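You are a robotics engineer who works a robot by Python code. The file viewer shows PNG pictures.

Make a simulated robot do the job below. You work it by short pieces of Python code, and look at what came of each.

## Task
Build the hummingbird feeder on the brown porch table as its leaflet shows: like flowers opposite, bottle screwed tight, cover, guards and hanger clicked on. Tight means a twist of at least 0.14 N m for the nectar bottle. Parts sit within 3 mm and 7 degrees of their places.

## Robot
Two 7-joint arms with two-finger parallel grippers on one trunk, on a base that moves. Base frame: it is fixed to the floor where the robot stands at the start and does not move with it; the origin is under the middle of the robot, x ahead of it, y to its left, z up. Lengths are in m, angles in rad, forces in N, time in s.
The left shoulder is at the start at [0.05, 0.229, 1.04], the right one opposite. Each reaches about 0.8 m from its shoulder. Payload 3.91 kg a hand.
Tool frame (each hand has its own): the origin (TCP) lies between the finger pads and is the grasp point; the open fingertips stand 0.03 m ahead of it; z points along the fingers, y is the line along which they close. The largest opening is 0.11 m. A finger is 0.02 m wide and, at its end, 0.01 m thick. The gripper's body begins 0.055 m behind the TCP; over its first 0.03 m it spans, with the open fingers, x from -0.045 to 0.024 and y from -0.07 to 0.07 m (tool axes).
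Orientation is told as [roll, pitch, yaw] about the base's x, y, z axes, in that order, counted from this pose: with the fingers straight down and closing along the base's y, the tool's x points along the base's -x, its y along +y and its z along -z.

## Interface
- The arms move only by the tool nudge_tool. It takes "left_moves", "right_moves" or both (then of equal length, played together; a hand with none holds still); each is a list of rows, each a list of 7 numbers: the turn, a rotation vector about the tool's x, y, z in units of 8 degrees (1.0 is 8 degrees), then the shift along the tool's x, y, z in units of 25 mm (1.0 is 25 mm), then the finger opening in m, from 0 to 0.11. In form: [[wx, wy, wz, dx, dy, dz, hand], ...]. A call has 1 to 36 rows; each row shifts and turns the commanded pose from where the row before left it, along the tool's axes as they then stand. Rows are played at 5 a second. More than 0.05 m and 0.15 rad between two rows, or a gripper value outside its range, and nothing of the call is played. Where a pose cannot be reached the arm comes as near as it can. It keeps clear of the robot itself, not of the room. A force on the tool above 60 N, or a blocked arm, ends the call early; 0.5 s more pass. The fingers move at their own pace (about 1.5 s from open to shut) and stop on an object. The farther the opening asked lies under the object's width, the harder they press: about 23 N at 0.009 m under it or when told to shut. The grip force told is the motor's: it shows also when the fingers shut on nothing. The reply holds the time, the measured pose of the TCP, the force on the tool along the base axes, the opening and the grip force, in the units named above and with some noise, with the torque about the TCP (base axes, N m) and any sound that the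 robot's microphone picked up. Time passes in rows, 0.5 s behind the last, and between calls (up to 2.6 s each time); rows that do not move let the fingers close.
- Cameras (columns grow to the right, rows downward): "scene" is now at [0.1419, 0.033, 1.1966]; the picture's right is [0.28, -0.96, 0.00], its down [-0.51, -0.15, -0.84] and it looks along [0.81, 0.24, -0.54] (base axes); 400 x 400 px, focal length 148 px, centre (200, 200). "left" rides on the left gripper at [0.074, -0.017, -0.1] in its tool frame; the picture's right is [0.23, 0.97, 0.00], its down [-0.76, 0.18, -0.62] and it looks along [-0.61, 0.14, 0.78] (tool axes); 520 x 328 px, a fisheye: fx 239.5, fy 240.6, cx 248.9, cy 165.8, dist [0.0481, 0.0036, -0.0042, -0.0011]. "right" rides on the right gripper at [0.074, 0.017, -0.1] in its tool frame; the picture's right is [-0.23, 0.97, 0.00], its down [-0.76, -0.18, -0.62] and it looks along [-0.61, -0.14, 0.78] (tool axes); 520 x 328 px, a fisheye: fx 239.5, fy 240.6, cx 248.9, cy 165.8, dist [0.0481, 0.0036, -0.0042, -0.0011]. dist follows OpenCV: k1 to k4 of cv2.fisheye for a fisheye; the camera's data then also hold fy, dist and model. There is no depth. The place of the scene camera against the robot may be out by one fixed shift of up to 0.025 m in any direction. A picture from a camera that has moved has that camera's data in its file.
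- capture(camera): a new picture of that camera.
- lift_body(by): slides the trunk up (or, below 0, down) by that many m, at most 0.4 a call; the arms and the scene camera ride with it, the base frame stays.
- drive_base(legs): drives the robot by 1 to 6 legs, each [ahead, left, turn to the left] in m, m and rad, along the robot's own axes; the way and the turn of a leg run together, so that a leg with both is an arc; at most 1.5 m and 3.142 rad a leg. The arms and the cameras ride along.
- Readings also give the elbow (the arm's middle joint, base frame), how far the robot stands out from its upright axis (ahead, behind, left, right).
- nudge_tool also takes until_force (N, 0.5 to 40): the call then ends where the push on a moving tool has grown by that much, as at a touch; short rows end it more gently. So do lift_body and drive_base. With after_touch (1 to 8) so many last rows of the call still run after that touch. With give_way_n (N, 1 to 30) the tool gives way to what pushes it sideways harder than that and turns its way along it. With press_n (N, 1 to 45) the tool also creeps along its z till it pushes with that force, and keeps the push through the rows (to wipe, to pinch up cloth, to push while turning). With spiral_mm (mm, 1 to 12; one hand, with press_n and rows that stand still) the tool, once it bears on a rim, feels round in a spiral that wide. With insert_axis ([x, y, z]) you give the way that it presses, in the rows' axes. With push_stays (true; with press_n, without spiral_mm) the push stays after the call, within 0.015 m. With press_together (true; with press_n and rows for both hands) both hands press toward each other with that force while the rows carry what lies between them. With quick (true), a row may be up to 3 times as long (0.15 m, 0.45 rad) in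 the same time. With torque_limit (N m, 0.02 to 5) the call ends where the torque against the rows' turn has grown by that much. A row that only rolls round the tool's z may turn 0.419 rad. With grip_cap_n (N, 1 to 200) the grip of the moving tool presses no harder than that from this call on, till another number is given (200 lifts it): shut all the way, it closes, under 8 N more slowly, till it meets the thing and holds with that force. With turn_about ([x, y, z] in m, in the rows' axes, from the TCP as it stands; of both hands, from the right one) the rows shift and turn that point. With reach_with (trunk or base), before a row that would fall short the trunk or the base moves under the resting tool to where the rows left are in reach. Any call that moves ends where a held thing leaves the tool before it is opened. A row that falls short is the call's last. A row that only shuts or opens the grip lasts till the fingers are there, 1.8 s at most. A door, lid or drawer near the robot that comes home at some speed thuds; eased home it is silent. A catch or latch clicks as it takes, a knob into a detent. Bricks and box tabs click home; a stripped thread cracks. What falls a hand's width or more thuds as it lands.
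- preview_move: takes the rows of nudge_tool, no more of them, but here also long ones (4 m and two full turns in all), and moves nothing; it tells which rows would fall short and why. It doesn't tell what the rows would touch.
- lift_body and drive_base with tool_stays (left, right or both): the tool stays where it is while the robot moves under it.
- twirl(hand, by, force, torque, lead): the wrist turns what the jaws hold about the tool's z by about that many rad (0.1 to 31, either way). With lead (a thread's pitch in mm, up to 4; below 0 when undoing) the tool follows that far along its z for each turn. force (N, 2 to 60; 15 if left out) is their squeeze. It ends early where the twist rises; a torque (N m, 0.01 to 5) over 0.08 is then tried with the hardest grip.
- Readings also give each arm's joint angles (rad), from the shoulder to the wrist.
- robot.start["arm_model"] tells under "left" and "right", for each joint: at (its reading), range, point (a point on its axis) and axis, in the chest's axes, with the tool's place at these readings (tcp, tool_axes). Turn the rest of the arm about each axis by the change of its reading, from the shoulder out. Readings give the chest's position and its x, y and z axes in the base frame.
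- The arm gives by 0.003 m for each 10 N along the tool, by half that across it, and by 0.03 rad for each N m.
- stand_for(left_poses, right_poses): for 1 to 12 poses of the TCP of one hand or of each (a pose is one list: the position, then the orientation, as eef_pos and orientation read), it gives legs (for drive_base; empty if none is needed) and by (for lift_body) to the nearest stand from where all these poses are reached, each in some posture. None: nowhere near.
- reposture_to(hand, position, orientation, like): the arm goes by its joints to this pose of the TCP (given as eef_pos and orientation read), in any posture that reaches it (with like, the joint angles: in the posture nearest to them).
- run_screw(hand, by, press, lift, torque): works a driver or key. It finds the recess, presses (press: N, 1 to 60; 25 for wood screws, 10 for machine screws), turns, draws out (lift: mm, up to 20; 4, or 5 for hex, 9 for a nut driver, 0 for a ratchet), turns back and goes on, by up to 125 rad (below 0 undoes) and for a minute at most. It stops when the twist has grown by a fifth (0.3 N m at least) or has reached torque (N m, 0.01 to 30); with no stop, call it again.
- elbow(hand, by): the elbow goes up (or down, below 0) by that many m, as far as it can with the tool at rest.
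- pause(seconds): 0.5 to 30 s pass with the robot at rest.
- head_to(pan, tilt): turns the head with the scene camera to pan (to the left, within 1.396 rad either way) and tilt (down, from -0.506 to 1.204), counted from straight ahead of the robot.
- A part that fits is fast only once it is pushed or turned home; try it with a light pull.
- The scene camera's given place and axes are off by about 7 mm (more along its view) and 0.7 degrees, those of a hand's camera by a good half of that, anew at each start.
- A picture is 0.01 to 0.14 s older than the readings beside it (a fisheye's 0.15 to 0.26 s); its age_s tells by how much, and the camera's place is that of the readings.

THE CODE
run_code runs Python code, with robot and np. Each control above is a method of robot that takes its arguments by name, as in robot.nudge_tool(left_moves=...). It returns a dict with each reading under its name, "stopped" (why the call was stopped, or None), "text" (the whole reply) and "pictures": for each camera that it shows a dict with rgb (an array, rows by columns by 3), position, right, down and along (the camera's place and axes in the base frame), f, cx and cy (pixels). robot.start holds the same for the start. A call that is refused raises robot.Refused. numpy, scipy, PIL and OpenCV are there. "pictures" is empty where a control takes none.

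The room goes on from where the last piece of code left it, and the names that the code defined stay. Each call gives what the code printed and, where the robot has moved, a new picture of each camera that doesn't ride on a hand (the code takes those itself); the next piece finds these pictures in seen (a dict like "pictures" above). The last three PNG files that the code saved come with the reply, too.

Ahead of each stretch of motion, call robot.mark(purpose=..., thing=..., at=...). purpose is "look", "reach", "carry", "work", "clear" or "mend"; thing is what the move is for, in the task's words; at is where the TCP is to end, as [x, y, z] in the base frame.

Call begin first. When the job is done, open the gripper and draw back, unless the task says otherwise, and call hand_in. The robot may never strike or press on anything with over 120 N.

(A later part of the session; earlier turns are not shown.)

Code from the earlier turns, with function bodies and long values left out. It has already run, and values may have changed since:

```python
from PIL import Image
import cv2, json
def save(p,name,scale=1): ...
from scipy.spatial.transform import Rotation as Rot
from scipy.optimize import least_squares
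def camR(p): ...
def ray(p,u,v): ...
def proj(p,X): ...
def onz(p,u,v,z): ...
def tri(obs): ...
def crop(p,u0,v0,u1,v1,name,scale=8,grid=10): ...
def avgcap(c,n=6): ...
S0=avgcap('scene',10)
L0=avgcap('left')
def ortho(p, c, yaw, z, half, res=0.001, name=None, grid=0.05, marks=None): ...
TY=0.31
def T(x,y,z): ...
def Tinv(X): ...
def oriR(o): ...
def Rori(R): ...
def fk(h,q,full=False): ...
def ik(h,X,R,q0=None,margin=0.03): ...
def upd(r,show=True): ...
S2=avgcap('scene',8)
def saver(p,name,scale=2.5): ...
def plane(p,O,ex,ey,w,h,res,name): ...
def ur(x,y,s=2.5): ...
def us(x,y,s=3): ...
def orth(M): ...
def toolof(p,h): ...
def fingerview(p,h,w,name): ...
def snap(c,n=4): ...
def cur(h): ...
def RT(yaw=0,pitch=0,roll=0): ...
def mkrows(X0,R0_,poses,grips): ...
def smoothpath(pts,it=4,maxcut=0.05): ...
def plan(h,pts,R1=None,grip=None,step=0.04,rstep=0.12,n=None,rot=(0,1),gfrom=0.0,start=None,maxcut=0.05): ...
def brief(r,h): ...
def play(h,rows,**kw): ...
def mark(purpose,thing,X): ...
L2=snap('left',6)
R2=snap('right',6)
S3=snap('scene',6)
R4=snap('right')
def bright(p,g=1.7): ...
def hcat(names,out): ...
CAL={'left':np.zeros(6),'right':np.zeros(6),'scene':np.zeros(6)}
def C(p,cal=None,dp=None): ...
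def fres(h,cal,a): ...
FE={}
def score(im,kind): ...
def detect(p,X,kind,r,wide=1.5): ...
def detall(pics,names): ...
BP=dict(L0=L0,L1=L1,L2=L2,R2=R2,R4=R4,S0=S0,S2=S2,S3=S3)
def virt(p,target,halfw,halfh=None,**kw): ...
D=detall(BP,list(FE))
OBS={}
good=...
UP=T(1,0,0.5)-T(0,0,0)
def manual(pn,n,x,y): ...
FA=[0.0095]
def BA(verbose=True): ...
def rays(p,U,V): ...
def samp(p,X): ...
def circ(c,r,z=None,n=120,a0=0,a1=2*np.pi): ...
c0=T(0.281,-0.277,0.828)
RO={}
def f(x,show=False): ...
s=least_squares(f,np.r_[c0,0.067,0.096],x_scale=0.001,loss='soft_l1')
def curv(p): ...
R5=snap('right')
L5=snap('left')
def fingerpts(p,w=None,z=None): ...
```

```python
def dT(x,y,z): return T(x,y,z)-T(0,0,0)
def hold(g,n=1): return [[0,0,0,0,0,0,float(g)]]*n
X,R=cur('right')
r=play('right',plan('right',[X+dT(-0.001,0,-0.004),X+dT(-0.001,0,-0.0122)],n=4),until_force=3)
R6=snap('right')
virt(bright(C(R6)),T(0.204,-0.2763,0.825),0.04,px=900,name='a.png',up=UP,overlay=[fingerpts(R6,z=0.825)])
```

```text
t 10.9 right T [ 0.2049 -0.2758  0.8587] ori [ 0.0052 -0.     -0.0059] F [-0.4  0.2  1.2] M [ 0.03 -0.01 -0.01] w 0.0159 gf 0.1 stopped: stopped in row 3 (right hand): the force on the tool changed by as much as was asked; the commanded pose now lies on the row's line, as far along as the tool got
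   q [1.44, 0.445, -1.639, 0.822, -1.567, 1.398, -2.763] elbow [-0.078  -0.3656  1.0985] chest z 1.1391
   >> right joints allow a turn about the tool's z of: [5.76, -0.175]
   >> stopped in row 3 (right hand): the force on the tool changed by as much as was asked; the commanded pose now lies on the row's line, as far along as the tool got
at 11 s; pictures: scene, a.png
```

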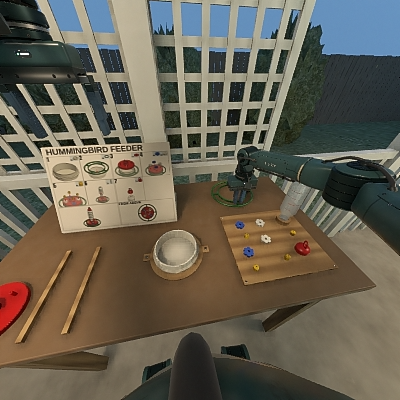

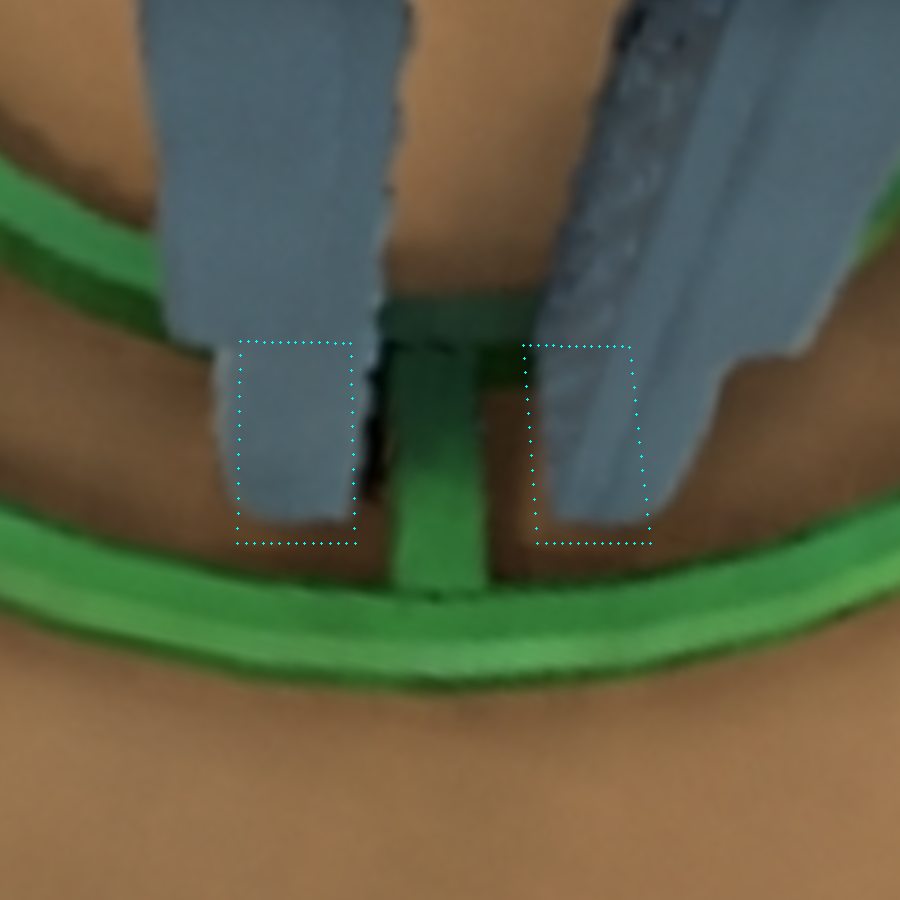

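```python
X,R=cur('right')
ps=[(X+dT(*d),R) for d in [(-0.0012,0.0003,0.0012),(-0.0026,0.0005,0.0012),(-0.0026,0.0005,0.0),(-0.0026,0.0005,-0.003),(-0.0026,0.0005,-0.006),(-0.0026,0.0005,-0.0085)]]
r=play('right',mkrows(X,R,ps,[0.016]*len(ps)),until_force=3)
R6=snap('right')
virt(bright(C(R6)),T(0.204,-0.2763,0.825),0.04,px=900,name='a.png',up=UP,overlay=[fingerpts(R6,z=0.828)])
```

```text
t 12.4 right T [ 0.2022 -0.2762  0.8515] ori [ 0.0066 -0.0004 -0.0042] F [ 0.   1.  -1.2] M [-0.01  0.03  0.03] w 0.0159 gf 0.1 stopped: None
   q [1.428, 0.454, -1.642, 0.84, -1.573, 1.382, -2.752] elbow [-0.0791 -0.3694  1.0979] chest z 1.1392
   >> right joints allow a turn about the tool's z of: [5.76, -0.175]
at 12 s; pictures: scene, a.png
```

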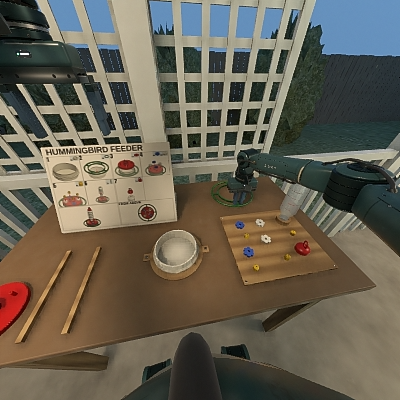

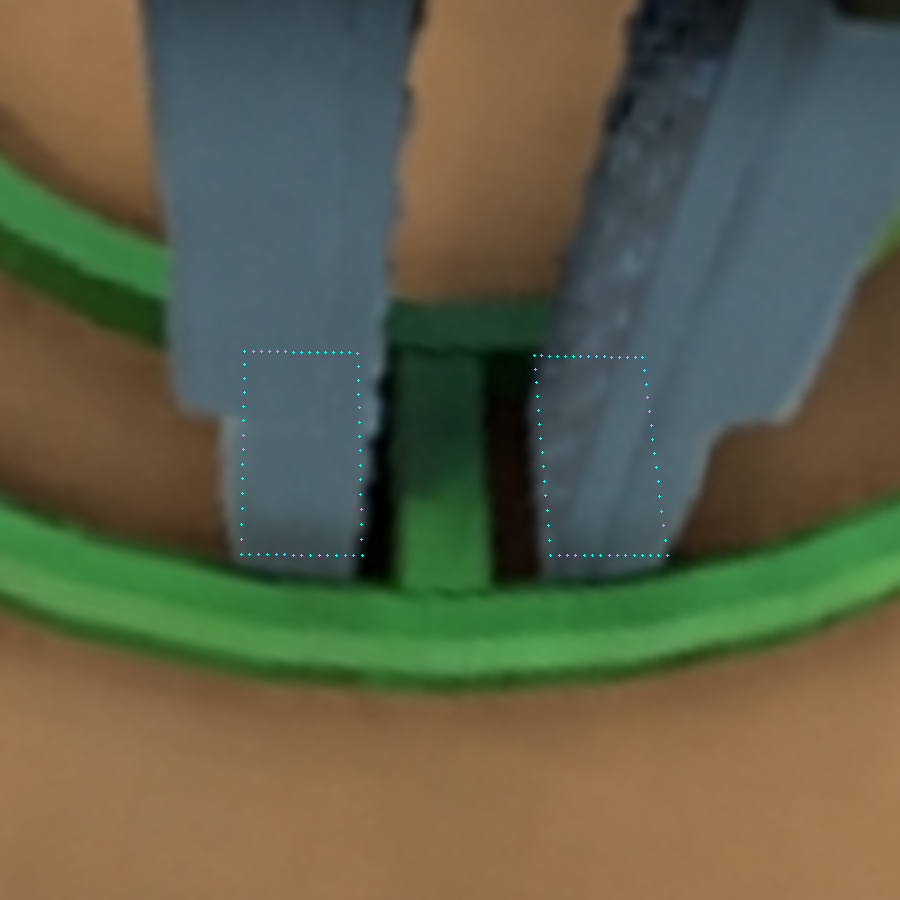

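```python
X,R=cur('right')
r=play('right',mkrows(X,R,[(X+dT(0,0.0008,-0.001),R)],[0.016])+hold(0.0,2))
R7=snap('right')
def ridge(p,c,r0,span,fn,n=72):
    q=C(p); rs=r0+np.linspace(-span,span,61); Xs=np.stack([circ(c,r,n=n) for r in rs],1); return q,Xs,fn(samp(q,Xs))
BC=T(0.0029,0.0055,0.862)
for i,p in enumerate([L0,R2,S3]): virt(C(p),BC,0.085,px=520,name='t%d.png'%i,overlay=[circ(BC,0.063,n=60)])
hcat(['t0.png','t1.png','t2.png'],'b.png')
saver(R7,'a.png',2)
```

```text
t 13.3 right T [ 0.2023 -0.2759  0.8498] ori [ 0.0071  0.0005 -0.0046] F [0.3 0.1 0.2] M [ 0.02 -0.02 -0.01] w 0.0073 gf 22.9 stopped: None
   q [1.424, 0.454, -1.642, 0.838, -1.573, 1.381, -2.752] elbow [-0.0779 -0.3701  1.0956] chest z 1.1392
   >> left_mean force: [0.1, -0.14, 0.48]
   >> right_mean force: [0.41, 0.39, 0.12]
   >> right joints allow a turn about the tool's z of: [5.76, -0.175]
at 13 s; pictures: scene, b.png, a.png
```

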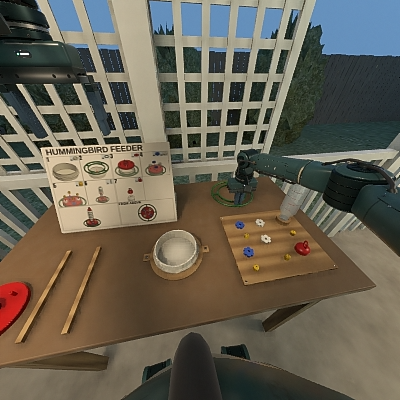

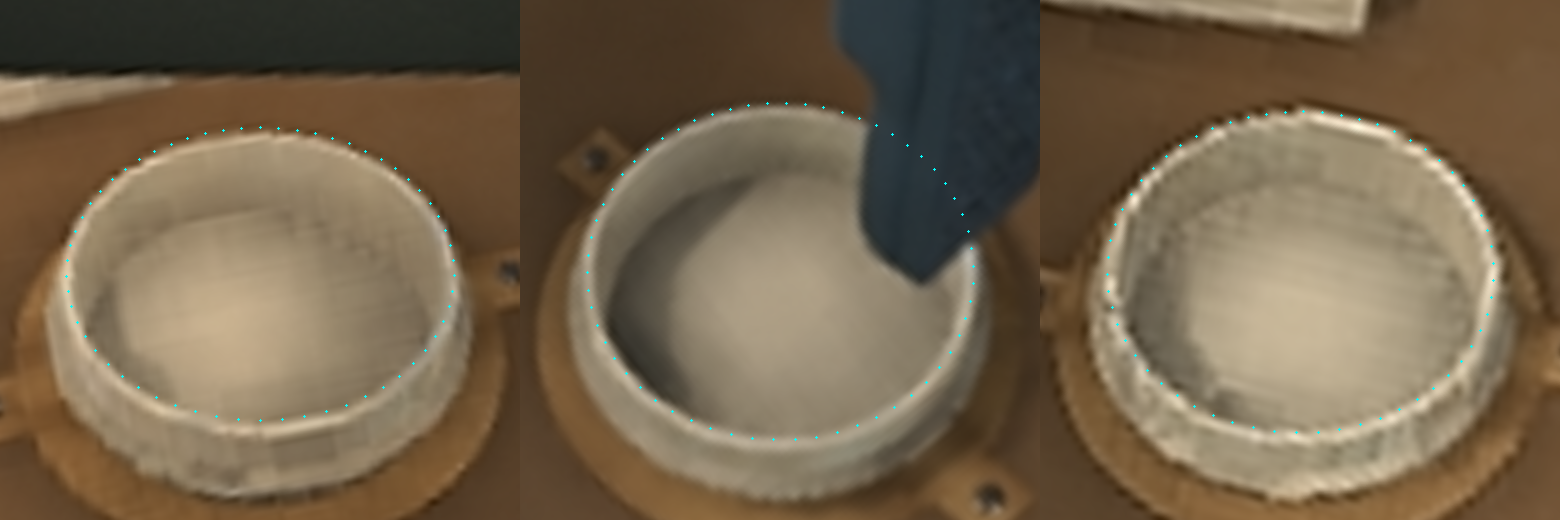

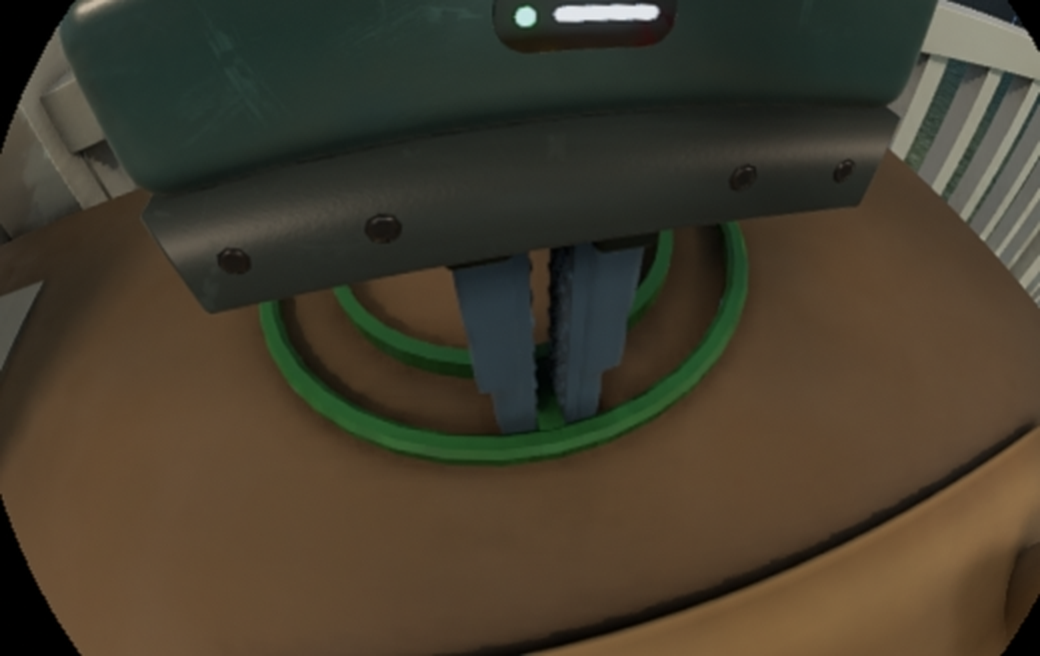

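```python
def fitcirc(obs,x0,fixz=None,show=True):
    # obs: list of (name, camera position, points on rays); x=(cx,cy,z,r)
    def f(x,sh=False):
        z=x[2] if fixz is None else fixz; out=[[ (x[2]-z)*1e3 ]]
        for pn,o,P_ in obs:
            d=P_-o; Y=o+d*((z-o[2])/d[:,2])[:,None]; e=np.hypot(*(Y[:,:2]-x[:2]).T)-x[3]
            if sh:
                s=least_squares(lambda c:(np.hypot(*(Y[:,:2]-c[:2]).T)-c[2])*3000,[x[0],x[1],x[3]],loss='cauchy',x_scale=.001).x; print('  ',pn,len(e),'mad %.4f'%np.median(abs(e)),Tinv([s[0],s[1],z]),s[2].round(4))
            out.append(e/np.linalg.norm(d,axis=1)*1000)
        return np.concatenate(out)
    s=least_squares(f,x0,x_scale=0.001,loss='soft_l1'); s=least_squares(f,s.x,x_scale=0.001,loss='cauchy'); f(s.x,show)
    if show: print('fit',Tinv(s.x[:3]),s.x[3].round(4))
    return s.x
def rimobs(pn,p,c,r0):
    q,Xs,g=ridge(p,c,r0,0.004,lambda im:im[...,2]); i=g.argmax(1); ok=(i>3)&(i<57)&(g.max(1)>0.7*np.median(g.max(1)))
    return pn,q['position'],Xs[np.arange(len(i)),i][ok]
BC=T(0.0029,0.0055,0.858)
BAS=fitcirc([rimobs(k,BP[k],BC,0.063) for k in ['L0','L1','R2','S2','S3']],np.r_[BC,0.063])
XG,RG=cur('right')
ringc=T(0.2835,-0.2768,0.828); RING_IN=RG.T@(ringc-XG); print(RING_IN)
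goal=np.r_[BAS[:2],BAS[2]+0.028]-RG@RING_IN
rows=plan('right',[XG+[0,0,0.075],T(0.0,-0.21,0.93),goal+dT(0,-0.02,0.02),goal],step=0.035)
print(len(rows),robot.preview_move(right_moves=rows)['text'])
mark('carry','perch ring',goal-[0,0,0.04])
play('right',rows)
R8=snap('right');S8=snap('scene');L8=snap('left')
saver(R8,'a.png',2.5)
for i,p in enumerate([S8,L8]): virt(C(p),BAS[:3],0.12,px=700,name='t%d.png'%i,overlay=[circ(C(R8)['tool'][0]+C(R8)['tool'][1]@RING_IN,0.0681,n=60)])
hcat(['t0.png','t1.png'],'b.png')
```

```text
L0 72 mad 0.0003 [0.0025 0.0059 0.8574] 0.063
   L1 72 mad 0.0003 [0.0023 0.0057 0.8574] 0.0627
   R2 61 mad 0.0003 [0.0025 0.0058 0.8574] 0.0627
   S2 72 mad 0.0005 [0.0027 0.0058 0.8574] 0.063
   S3 72 mad 0.0005 [0.0031 0.0055 0.8574] 0.063
fit [0.0026 0.0058 0.8574] 0.0628
[-0.0813 -0.0006  0.0218]
19 every row is in reach
t 17.6 right T [-0.0809  0.0058  0.9074] ori [ 0.0046  0.002  -0.0056] F [-0.3  0.4  0.1] M [-0.   -0.01  0.02] w 0.0073 gf 23.0 stopped: None
   q [1.508, 0.201, -1.66, 1.923, -1.665, 1.491, -1.414] elbow [-0.0537 -0.2935  1.125 ] chest z 1.1417
   >> right joints allow a turn about the tool's z of: [4.538, -1.571]
at 18 s; pictures: scene, a.png, b.png
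```

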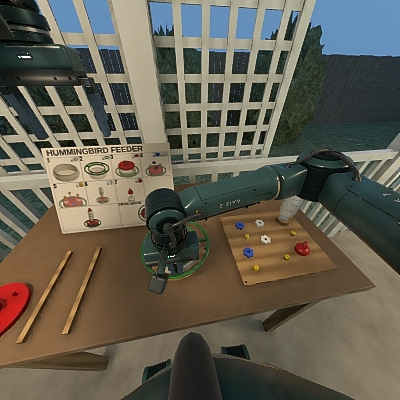

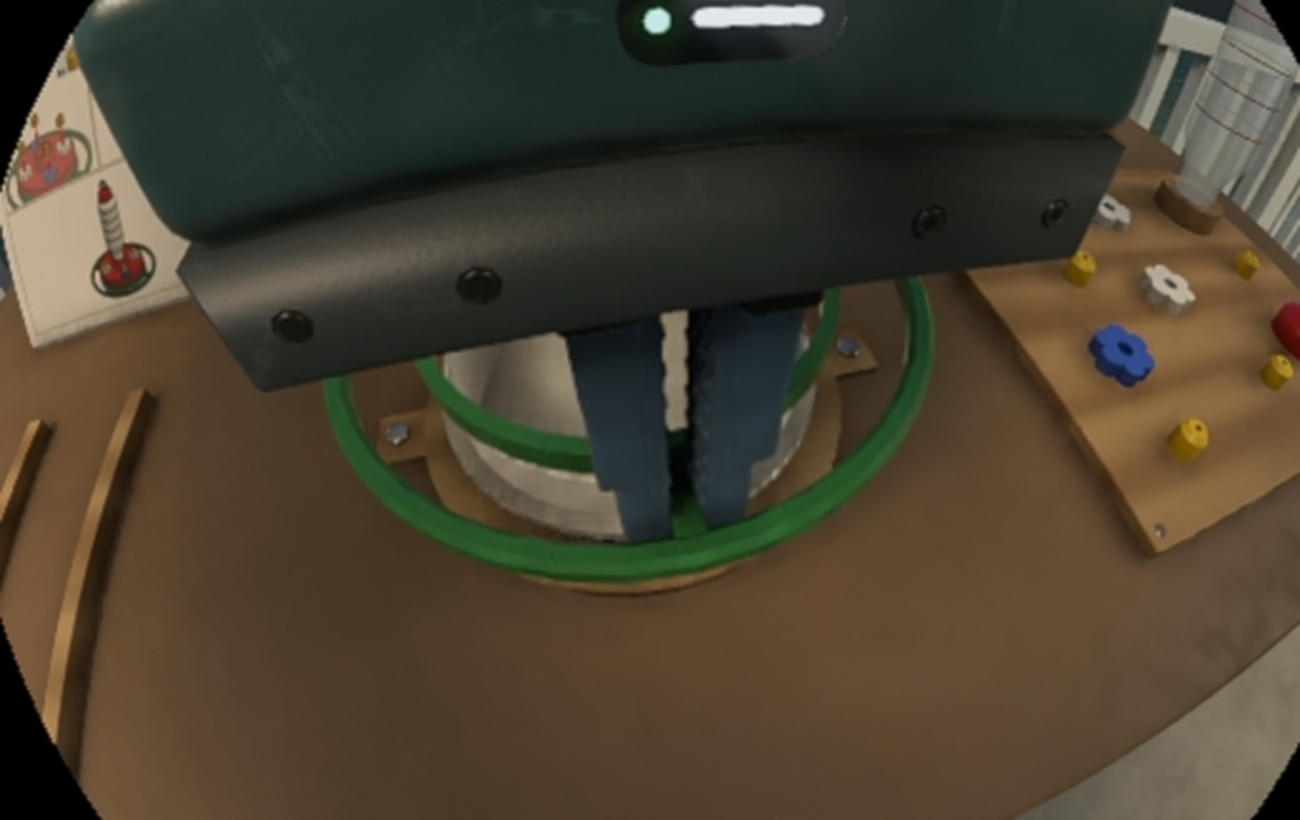

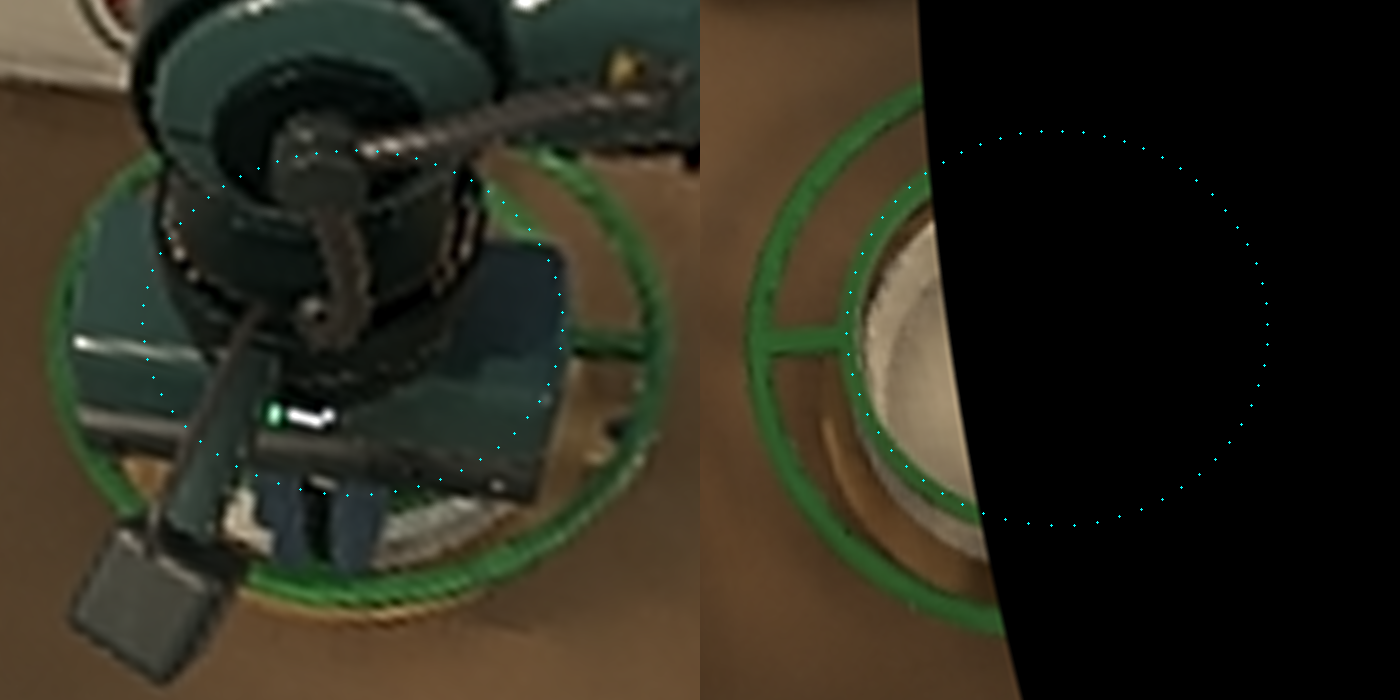

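```python
BP['R8']=R8
D=detall({'R8':R8},'jL jR sFL b2 w2 g1 g2 g3 g4'.split())
for k in D: OBS[k]=D[k]
BA()
X,R=C(R8)['tool']; rc=X+R@RING_IN; print('ring centre',Tinv(rc))
def circ3(c,R,r,n=120):
    a=np.linspace(0,2*np.pi,n,endpoint=False); return c+r*np.cos(a)[:,None]*R[:,0]+r*np.sin(a)[:,None]*R[:,1]
Rr=R@RG.T
virt(bright(C(R8),1.4),rc+dT(-0.04,0,0),0.12,0.06,px=1500,name='b.png',overlay=[circ3(rc,Rr,0.0656),circ3(rc,Rr,0.0706),circ3(rc-[0,0,.004],Rr,0.0974),circ(BAS[:3],0.0643,n=200)])
Image.fromarray((128+3*(R8['rgb']-R7['rgb'])).clip(0,255).astype(np.uint8)[60:240,130:400]).resize((1080,720)).save('c.png')
```

```text
L0 rms 0.33 dp [ 0.2  0.4 -0.1  0.6 -0.2  0.2]
L1 rms 0.23 dp [-0.1 -0.3  0.  -0.5  0.2  0.1]
L2 rms 0.09 dp [ 0.1 -0.1  0.1 -0.2 -0.2  0.1]
R2 rms 0.26 dp [-0.3  0.2  0.2  0.4  0.2 -0.3]
R4 rms 0.00 dp [-0. -0.  0. -0.  0. -0.]
R8 rms 3.41 dp [ 0.1 -0.3 -0.2 -0.2 -0.   0.4]
S0 rms 1.81 dp [-0.3 -0.4  0.6 -1.3  0.1 -0.5]
S2 rms 1.20 dp [ 1.7  0.9 -0.2  1.8  0.1 -0.5]
S3 rms 0.68 dp [-1.5  0.3 -0.4  0.3  1.1  0.2]
{'left': array([-0. ,  2.4,  1.2, -1.5,  3.8,  0.5]), 'right': array([-3.9, -1.1,  0.1,  1.6,  5. ,  4. ]), 'scene': array([-6.3,  2.7, 16.6, -7.8,  2.1, 13.4])} [np.float64(0.00948128405204604)]
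b1 [ 0.0753 -0.2367  0.8291]
b2 [-0.0376 -0.2226  0.8314]
g1 [ 0.0199 -0.2409  0.8337]
g2 [-0.0905 -0.2224  0.8332]
g3 [-0.0756 -0.3325  0.8346]
g4 [ 0.0051 -0.4096  0.8343]
jL [0.0033 0.102  0.8238]
jR [ 0.0025 -0.0893  0.8245]
sBL [ 0.1248 -0.182   0.8249]
sBR [ 0.125  -0.4619  0.8297]
sFL [-0.1198 -0.1812  0.8221]
w1 [ 0.0717 -0.3168  0.8305]
w2 [ 0.0159 -0.3199  0.7854]
ring centre [0.0003 0.0045 0.8853]
at 18 s; pictures: a.png, b.png, c.png
```

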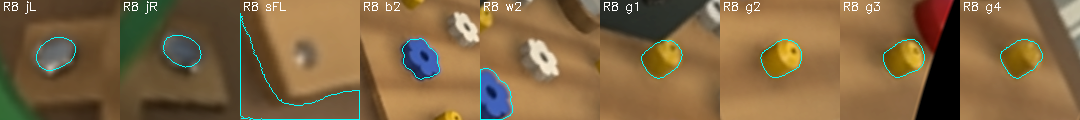

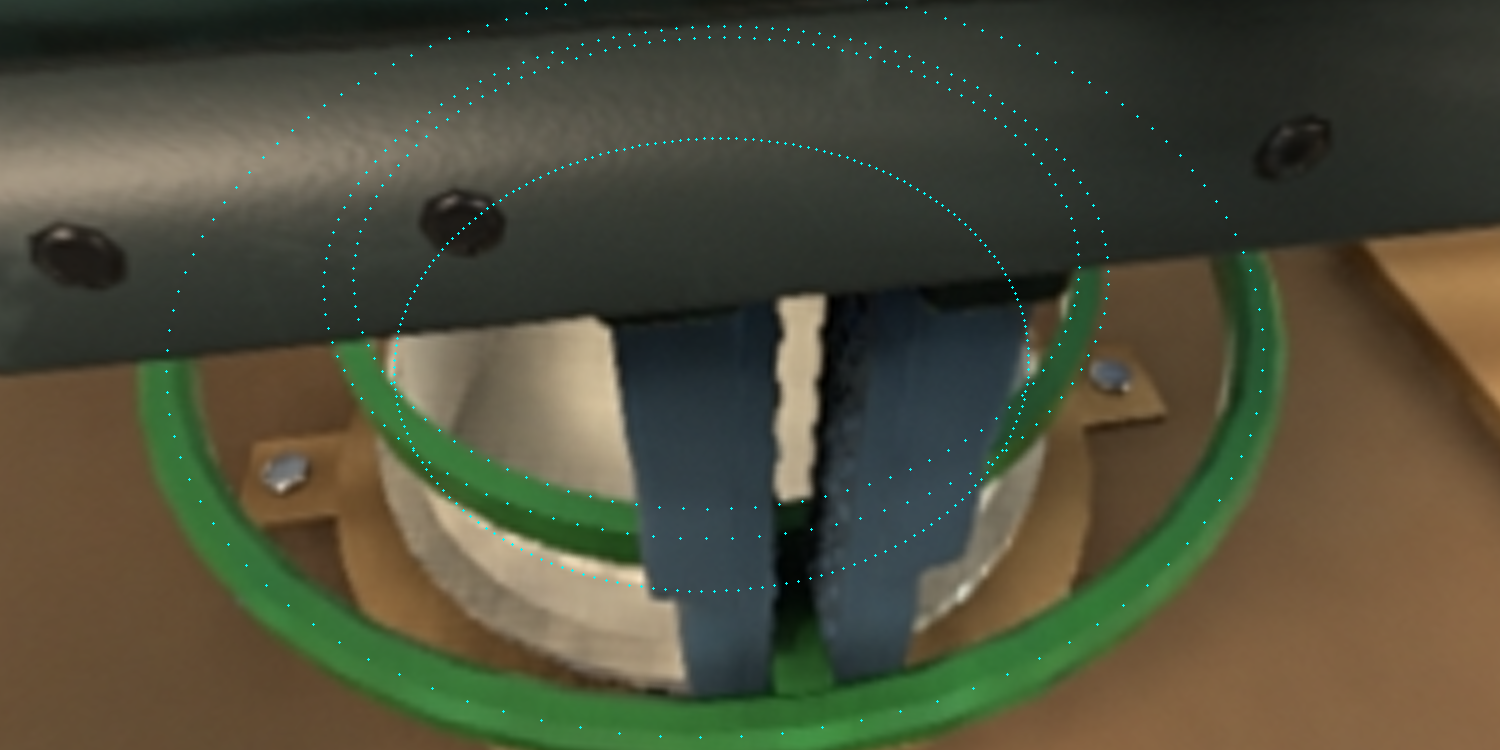

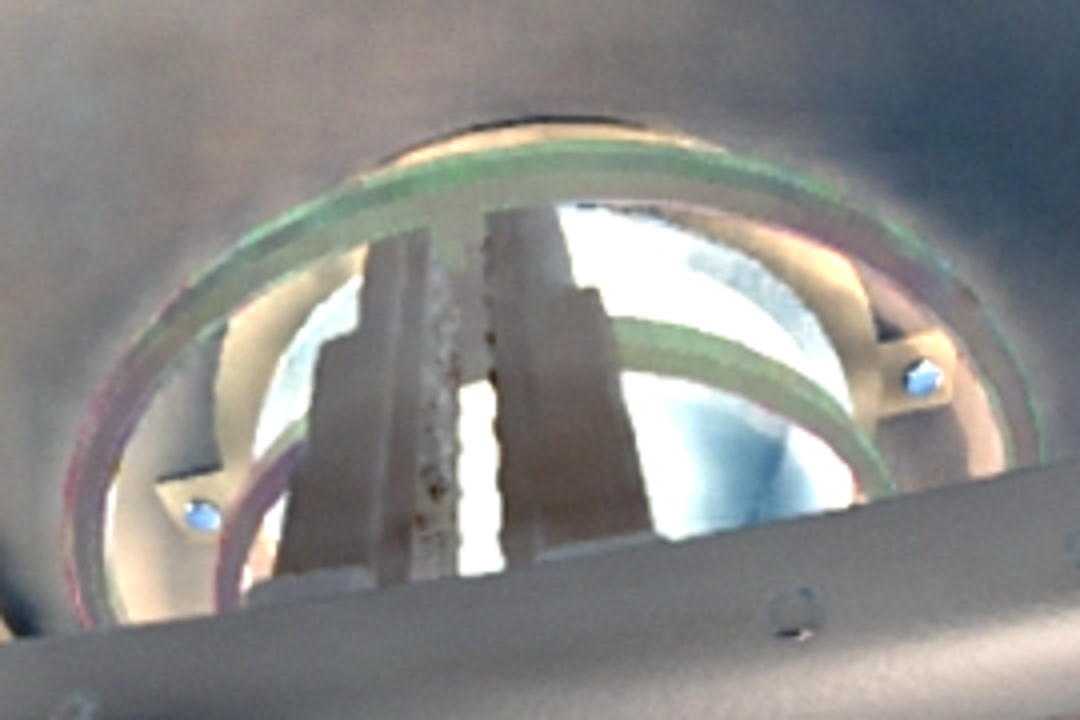

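```python
del OBS['R8','sFL'],OBS['R8','w2']
FE['w2']['X']=T(-0.0025,-0.3026,0.832)
BA(False);BA()
BAS=fitcirc([rimobs(k,BP[k],BAS[:3],0.063) for k in ['L0','L1','R2','S2','S3']],BAS)
X,R=C(R8)['tool']; rc=X+R@RING_IN
def hoopobs(pn,p,c,r0,span=0.009):
    q,Xs,g=ridge(p,c,r0,span,lambda im:(im[...,1]-np.maximum(im[...,0],im[...,2]))/(im.sum(-1)+10),n=144); pts=[]
    for i in range(len(g)):
        m=g[i]>0.04
        if m[:2].any() or m[-2:].any() or m.sum()<22 or g[i].max()<0.15 or g[i,0]>-0.03 or g[i,-1]>-0.03: continue
        pts.append(Xs[i][m].mean(0))
    return pn,q['position'],np.array(pts)
c=rc-[0,0,0.004]
ob=[hoopobs(n,p,c,0.0974) for n,p in [('R8',R8),('L8',L8),('S8',S8)]]
x=fitcirc(ob,np.r_[c,0.0974]); x=fitcirc(ob[:1],np.r_[c,0.0974],fixz=c[2]); print(Tinv(rc),Tinv(X))
```

```text
L0 rms 0.09 dp [ 0.4  0.4 -0.1  0.7 -0.2  0.3]
L1 rms 0.11 dp [ 0.1 -0.2  0.1 -0.4  0.   0.2]
L2 rms 0.08 dp [ 0.  -0.2  0.2 -0.4 -0.1 -0.1]
R2 rms 0.09 dp [-0.2  0.2  0.3  0.3  0.1 -0.1]
R4 rms 0.00 dp [ 0.  0. -0.  0. -0.  0.]
R8 rms 0.10 dp [-0.2 -0.2 -0.5 -0.1  0.1  0.1]
S0 rms 0.06 dp [-0.4 -0.4 -0.2 -0.6  0.6 -0.5]
S2 rms 0.11 dp [ 1.5  1.3  0.1  0.6 -1.   0.2]
S3 rms 0.16 dp [-1.3  0.1  0.1  0.6  0.6 -0.7]
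{'left': array([-0.1,  2.5,  1. , -0.4,  3. , -0.1]), 'right': array([-3.9, -1.2,  0.1,  2.2,  4.9,  4.4]), 'scene': array([-10.1,   7. ,  15.8,  -1.3,   7.4,   8.5])} [np.float64(0.00947551444620045)]
b1 [ 0.0746 -0.2366  0.8307]
b2 [-0.0377 -0.2229  0.8308]
g1 [ 0.0201 -0.2414  0.8329]
g2 [-0.0906 -0.2226  0.8327]
g3 [-0.0756 -0.3331  0.8342]
g4 [ 0.0052 -0.4104  0.8339]
jL [0.0028 0.1019 0.8239]
jR [ 0.0025 -0.0894  0.8239]
sBL [ 0.124  -0.182   0.8259]
sBR [ 0.1249 -0.4619  0.8297]
sFL [-0.1198 -0.1808  0.8256]
w1 [ 0.0708 -0.3164  0.8325]
w2 [-0.0022 -0.3013  0.8331]
   L0 72 mad 0.0004 [0.0025 0.0064 0.859 ] 0.0629
   L1 72 mad 0.0003 [0.0023 0.0063 0.859 ] 0.0625
   R2 61 mad 0.0002 [0.0024 0.0064 0.859 ] 0.0626
   S2 72 mad 0.0005 [0.0026 0.0064 0.859 ] 0.0629
   S3 72 mad 0.0006 [0.0031 0.0061 0.859 ] 0.0628
fit [0.0025 0.0063 0.859 ] 0.0627
   R8 55 mad 0.0001 [0.0014 0.005  0.8803] 0.0976
   L8 52 mad 0.0004 [0.0007 0.0057 0.8803] 0.0976
   S8 38 mad 0.0012 [0.0023 0.0035 0.8803] 0.0977
fit [0.0011 0.0051 0.8803] 0.0974
   R8 55 mad 0.0001 [0.0005 0.0051 0.881 ] 0.0971
fit [0.0005 0.0051 0.881 ] 0.097
[0.0001 0.0047 0.885 ] [-0.0811  0.0056  0.907 ]
at 18 s; pictures: none, as the robot has not moved
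```

```python
X,R=cur('right')
mark('carry','perch ring',X+dT(0.0016,0.0012,-0.04))
r=play('right',plan('right',[X+dT(0.0016,0.0012,-0.009),X+dT(0.0016,0.0012,-0.023)],n=6),until_force=2.5)
R9=snap('right');L9=snap('left')
virt(bright(C(R9),1.3),BAS[:3]+dT(-0.04,0,0),0.12,0.06,px=1400,name='a.png')
virt(C(L9),BAS[:3]+dT(0.05,0,0),0.1,0.06,px=1000,name='b.png',up=UP)
Image.fromarray((128+3*(R9['rgb']-R8['rgb'])).clip(0,255).astype(np.uint8)[60:240,130:400]).resize((810,540)).save('c.png')
```

```text
t 19.3 right T [-0.0766  0.0078  0.8908] ori [ 0.0057  0.0022 -0.0034] F [-0.5  0.4 -0.7] M [-0.02  0.04  0.01] w 0.0073 gf 23.5 stopped: stopped in row 6 (right hand): the force on the tool changed by as much as was asked; the commanded pose now lies on the row's line, as far along as the tool got
   q [1.48, 0.195, -1.688, 1.897, -1.698, 1.468, -1.428] elbow [-0.0577 -0.2914  1.1094] chest z 1.1417
   >> right joints allow a turn about the tool's z of: [4.538, -1.571]
   >> stopped in row 6 (right hand): the force on the tool changed by as much as was asked; the commanded pose now lies on the row's line, as far along as the tool got
at 19 s; pictures: scene, a.png, b.png, c.png
```

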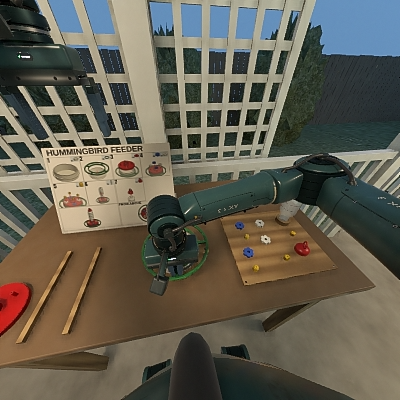

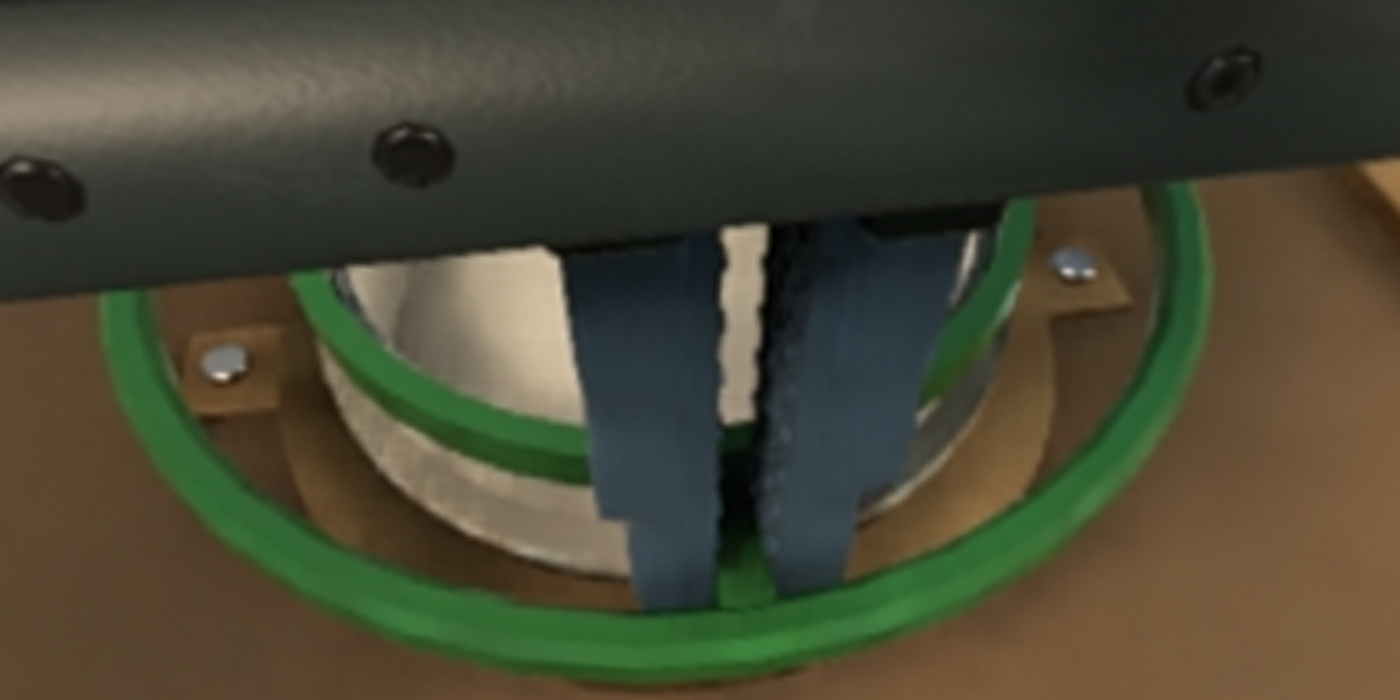

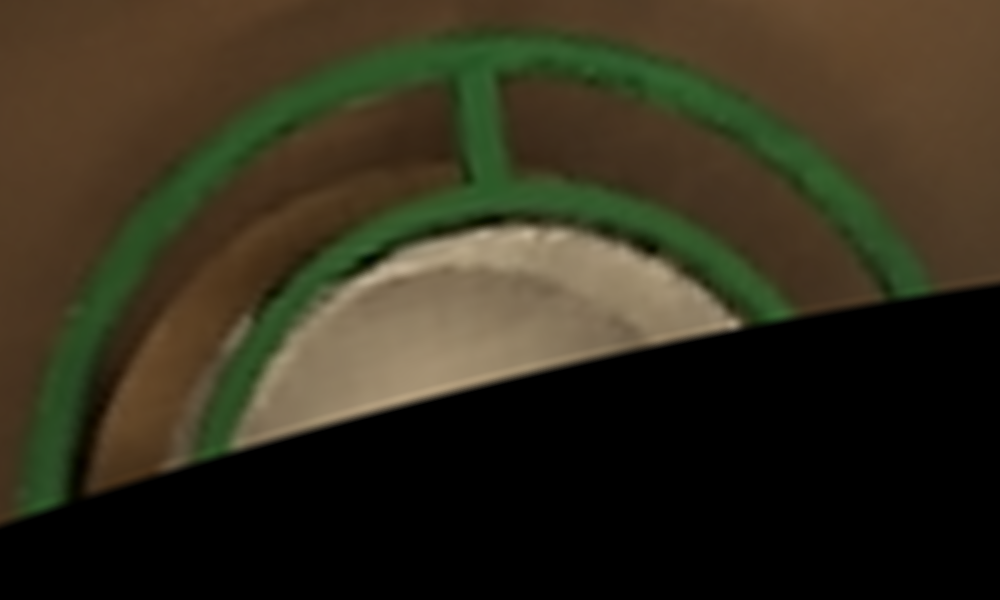

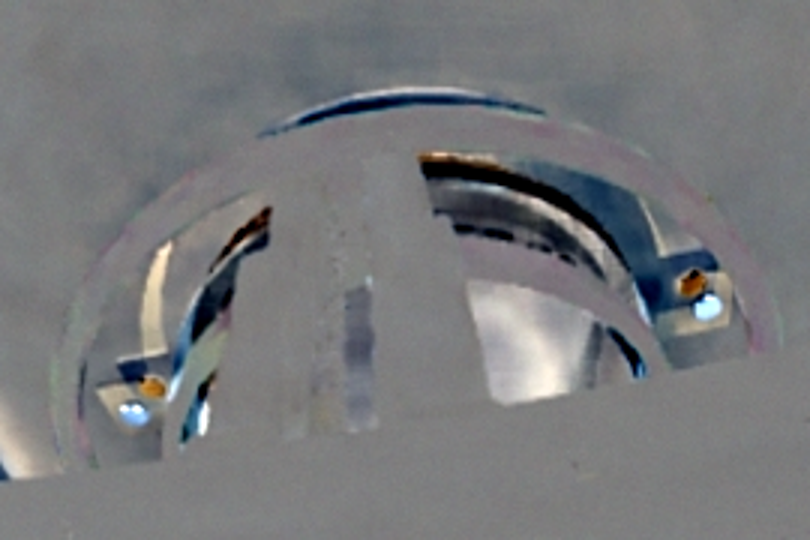

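```python
def locate(p,names,show=True):
    p['dp']=np.zeros(6); q=C(p); ob=[]
    for n in names:
        f=FE[n]; u=proj(q,f['X'])
        if not(8<u[0]<512 and 8<u[1]<320): continue
        try: uv,o=detect(p,f['X'],f['kind'],f['r'],wide=1.5 if f['kind']=='screw' else 1.1)
        except Exception as e: continue
        err=np.linalg.norm(uv-u)/q['f']*np.linalg.norm(f['X']-q['position'])
        if err<0.0028: ob.append((n,uv))
    if not ob: print('no features'); return C(p)['tool']
    XX=np.array([FE[n]['X'] for n,_ in ob]); UV=np.array([u for _,u in ob])
    s=least_squares(lambda d:np.r_[(proj(C(p,dp=d),XX)-UV).ravel()/0.2,d/np.r_[[.0006]*3,[.001]*3]],np.zeros(6),x_scale=.001,loss='soft_l1',f_scale=1.5)
    p['dp']=s.x
    if show: print('located',[n for n,_ in ob],'res',np.abs(proj(C(p),XX)-UV).max(1).round(1),'dp',(s.x*1000).round(1),'T',Tinv(C(p)['tool'][0]))
    return C(p)['tool']
ALLF='jL jR b1 b2 w1 w2 g1 g2 g3 g4'.split()
X,R=locate(R9,ALLF)
X8,R8_=C(R8)['tool']; RING_IN=R8_.T@(T(0.001,0.0051,0.8845)-X8); print('ring',Tinv(X+R@RING_IN))
def fkw(h,q,chest):
    x,r=fk(h,q); Z=Rot.from_euler('z',0.3042).as_matrix(); return Z@x+chest,Z@r
for n in ['R2','R3','R4','R5','R6','R7','R8','R9']:
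    p=globals()[n]; print(n,Tinv(p['raw'][0]),Tinv(p['raw'][2]),Tinv(fkw('right',p['q'],p['chest'])[0]),p['chest'])
```

```text
located ['jL', 'jR', 'b2', 'w1', 'w2', 'g1', 'g2', 'g4'] res [0.1 0.4 0.1 1.1 0.5 0.1 0.2 0.2] dp [-0.8 -1.3 -0.4 -0.   0.   0.1] T [-0.0778  0.0068  0.8904]
ring [0.0043 0.0065 0.8679]
R2 [-0.0925 -0.1717  1.1689] [-0.0943 -0.1713  1.1681] [-0.0936 -0.1718  1.1681] [0.3359, 0.0315, 1.1403]
R3 [-0.0922 -0.1718  1.1691] [-0.094  -0.1714  1.1682] [-0.0934 -0.1718  1.1681] [0.3361, 0.0316, 1.1403]
R4 [ 0.1966 -0.2773  0.9048] [ 0.1948 -0.2783  0.9048] [ 0.1957 -0.279   0.9036] [0.3366, 0.031, 1.1392]
R5 [ 0.2062 -0.2746  0.8614] [ 0.2042 -0.2749  0.86  ] [ 0.2047 -0.2748  0.8602] [0.3366, 0.031, 1.1392]
R6 [ 0.2034 -0.2764  0.8527] [ 0.201  -0.276   0.8503] [ 0.2021 -0.276   0.8516] [0.3367, 0.0311, 1.1392]
R7 [ 0.2044 -0.2765  0.8496] [ 0.2001 -0.2754  0.85  ] [ 0.2013 -0.2766  0.8494] [0.3366, 0.0311, 1.1392]
R8 [-0.0803  0.0067  0.9079] [-0.0814  0.0049  0.907 ] [-0.0812  0.0054  0.9067] [0.3367, 0.0306, 1.1417]
R9 [-0.0763  0.0079  0.8905] [-0.0768  0.0076  0.891 ] [-0.0777  0.0064  0.8895] [0.3367, 0.0306, 1.1417]
at 19 s; pictures: none, as the robot has not moved
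```

```python
X,R=cur('right')
ps=[(X+dT(*d),R) for d in [(-0.001,-0.0002,0.001),(-0.0019,-0.0003,0.001),(-0.0019,-0.0003,0.0),(-0.0019,-0.0003,-0.002),(-0.0019,-0.0003,-0.005),(-0.0019,-0.0003,-0.009),(-0.0019,-0.0003,-0.013),(-0.0019,-0.0003,-0.016),(-0.0019,-0.0003,-0.019),(-0.0019,-0.0003,-0.022),(-0.0019,-0.0003,-0.025),(-0.0019,-0.0003,-0.028)]]
r=play('right',mkrows(X,R,ps,[0.0]*len(ps)),until_force=3)
R10=snap('right');L10=snap('left'); X,R=locate(R10,ALLF); print('ring',Tinv(X+R@RING_IN))
virt(bright(C(R10),1.3),BAS[:3]+dT(-0.04,0,-0.02),0.12,0.06,px=1400,name='a.png')
virt(C(L10),BAS[:3]+dT(0.05,0,0),0.1,0.06,px=1000,name='b.png',up=UP)
Image.fromarray((128+3*(R10['rgb']-R8['rgb'])).clip(0,255).astype(np.uint8)[60:240,130:400]).resize((810,540)).save('c.png')
```

```text
t 21.9 right T [-0.0795  0.0066  0.8728] ori [ 0.0062  0.0008 -0.0048] F [ 1.1 -0.7  0.4] M [-0.04  0.   -0.02] w 0.0073 gf 23.1 stopped: stopped in row 11 (right hand): the force on the tool changed by as much as was asked; the commanded pose now lies on the row's line, as far along as the tool got
   q [1.45, 0.19, -1.719, 1.892, -1.738, 1.442, -1.422] elbow [-0.0569 -0.2909  1.1013] chest z 1.1417
   >> right joints allow a turn about the tool's z of: [4.538, -1.571]
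   >> stopped in row 11 (right hand): the force on the tool changed by as much as was asked; the commanded pose now lies on the row's line, as far along as the tool got
located ['b2', 'w2', 'g1', 'g2', 'g4'] res [0.1 0.5 0.2 0.2 0.1] dp [-0.7  0.4 -0.3 -0.4 -0.3 -0. ] T [-0.0801  0.0073  0.8725]
ring [0.002  0.0068 0.8502]
at 22 s; pictures: scene, a.png, b.png, c.png
```

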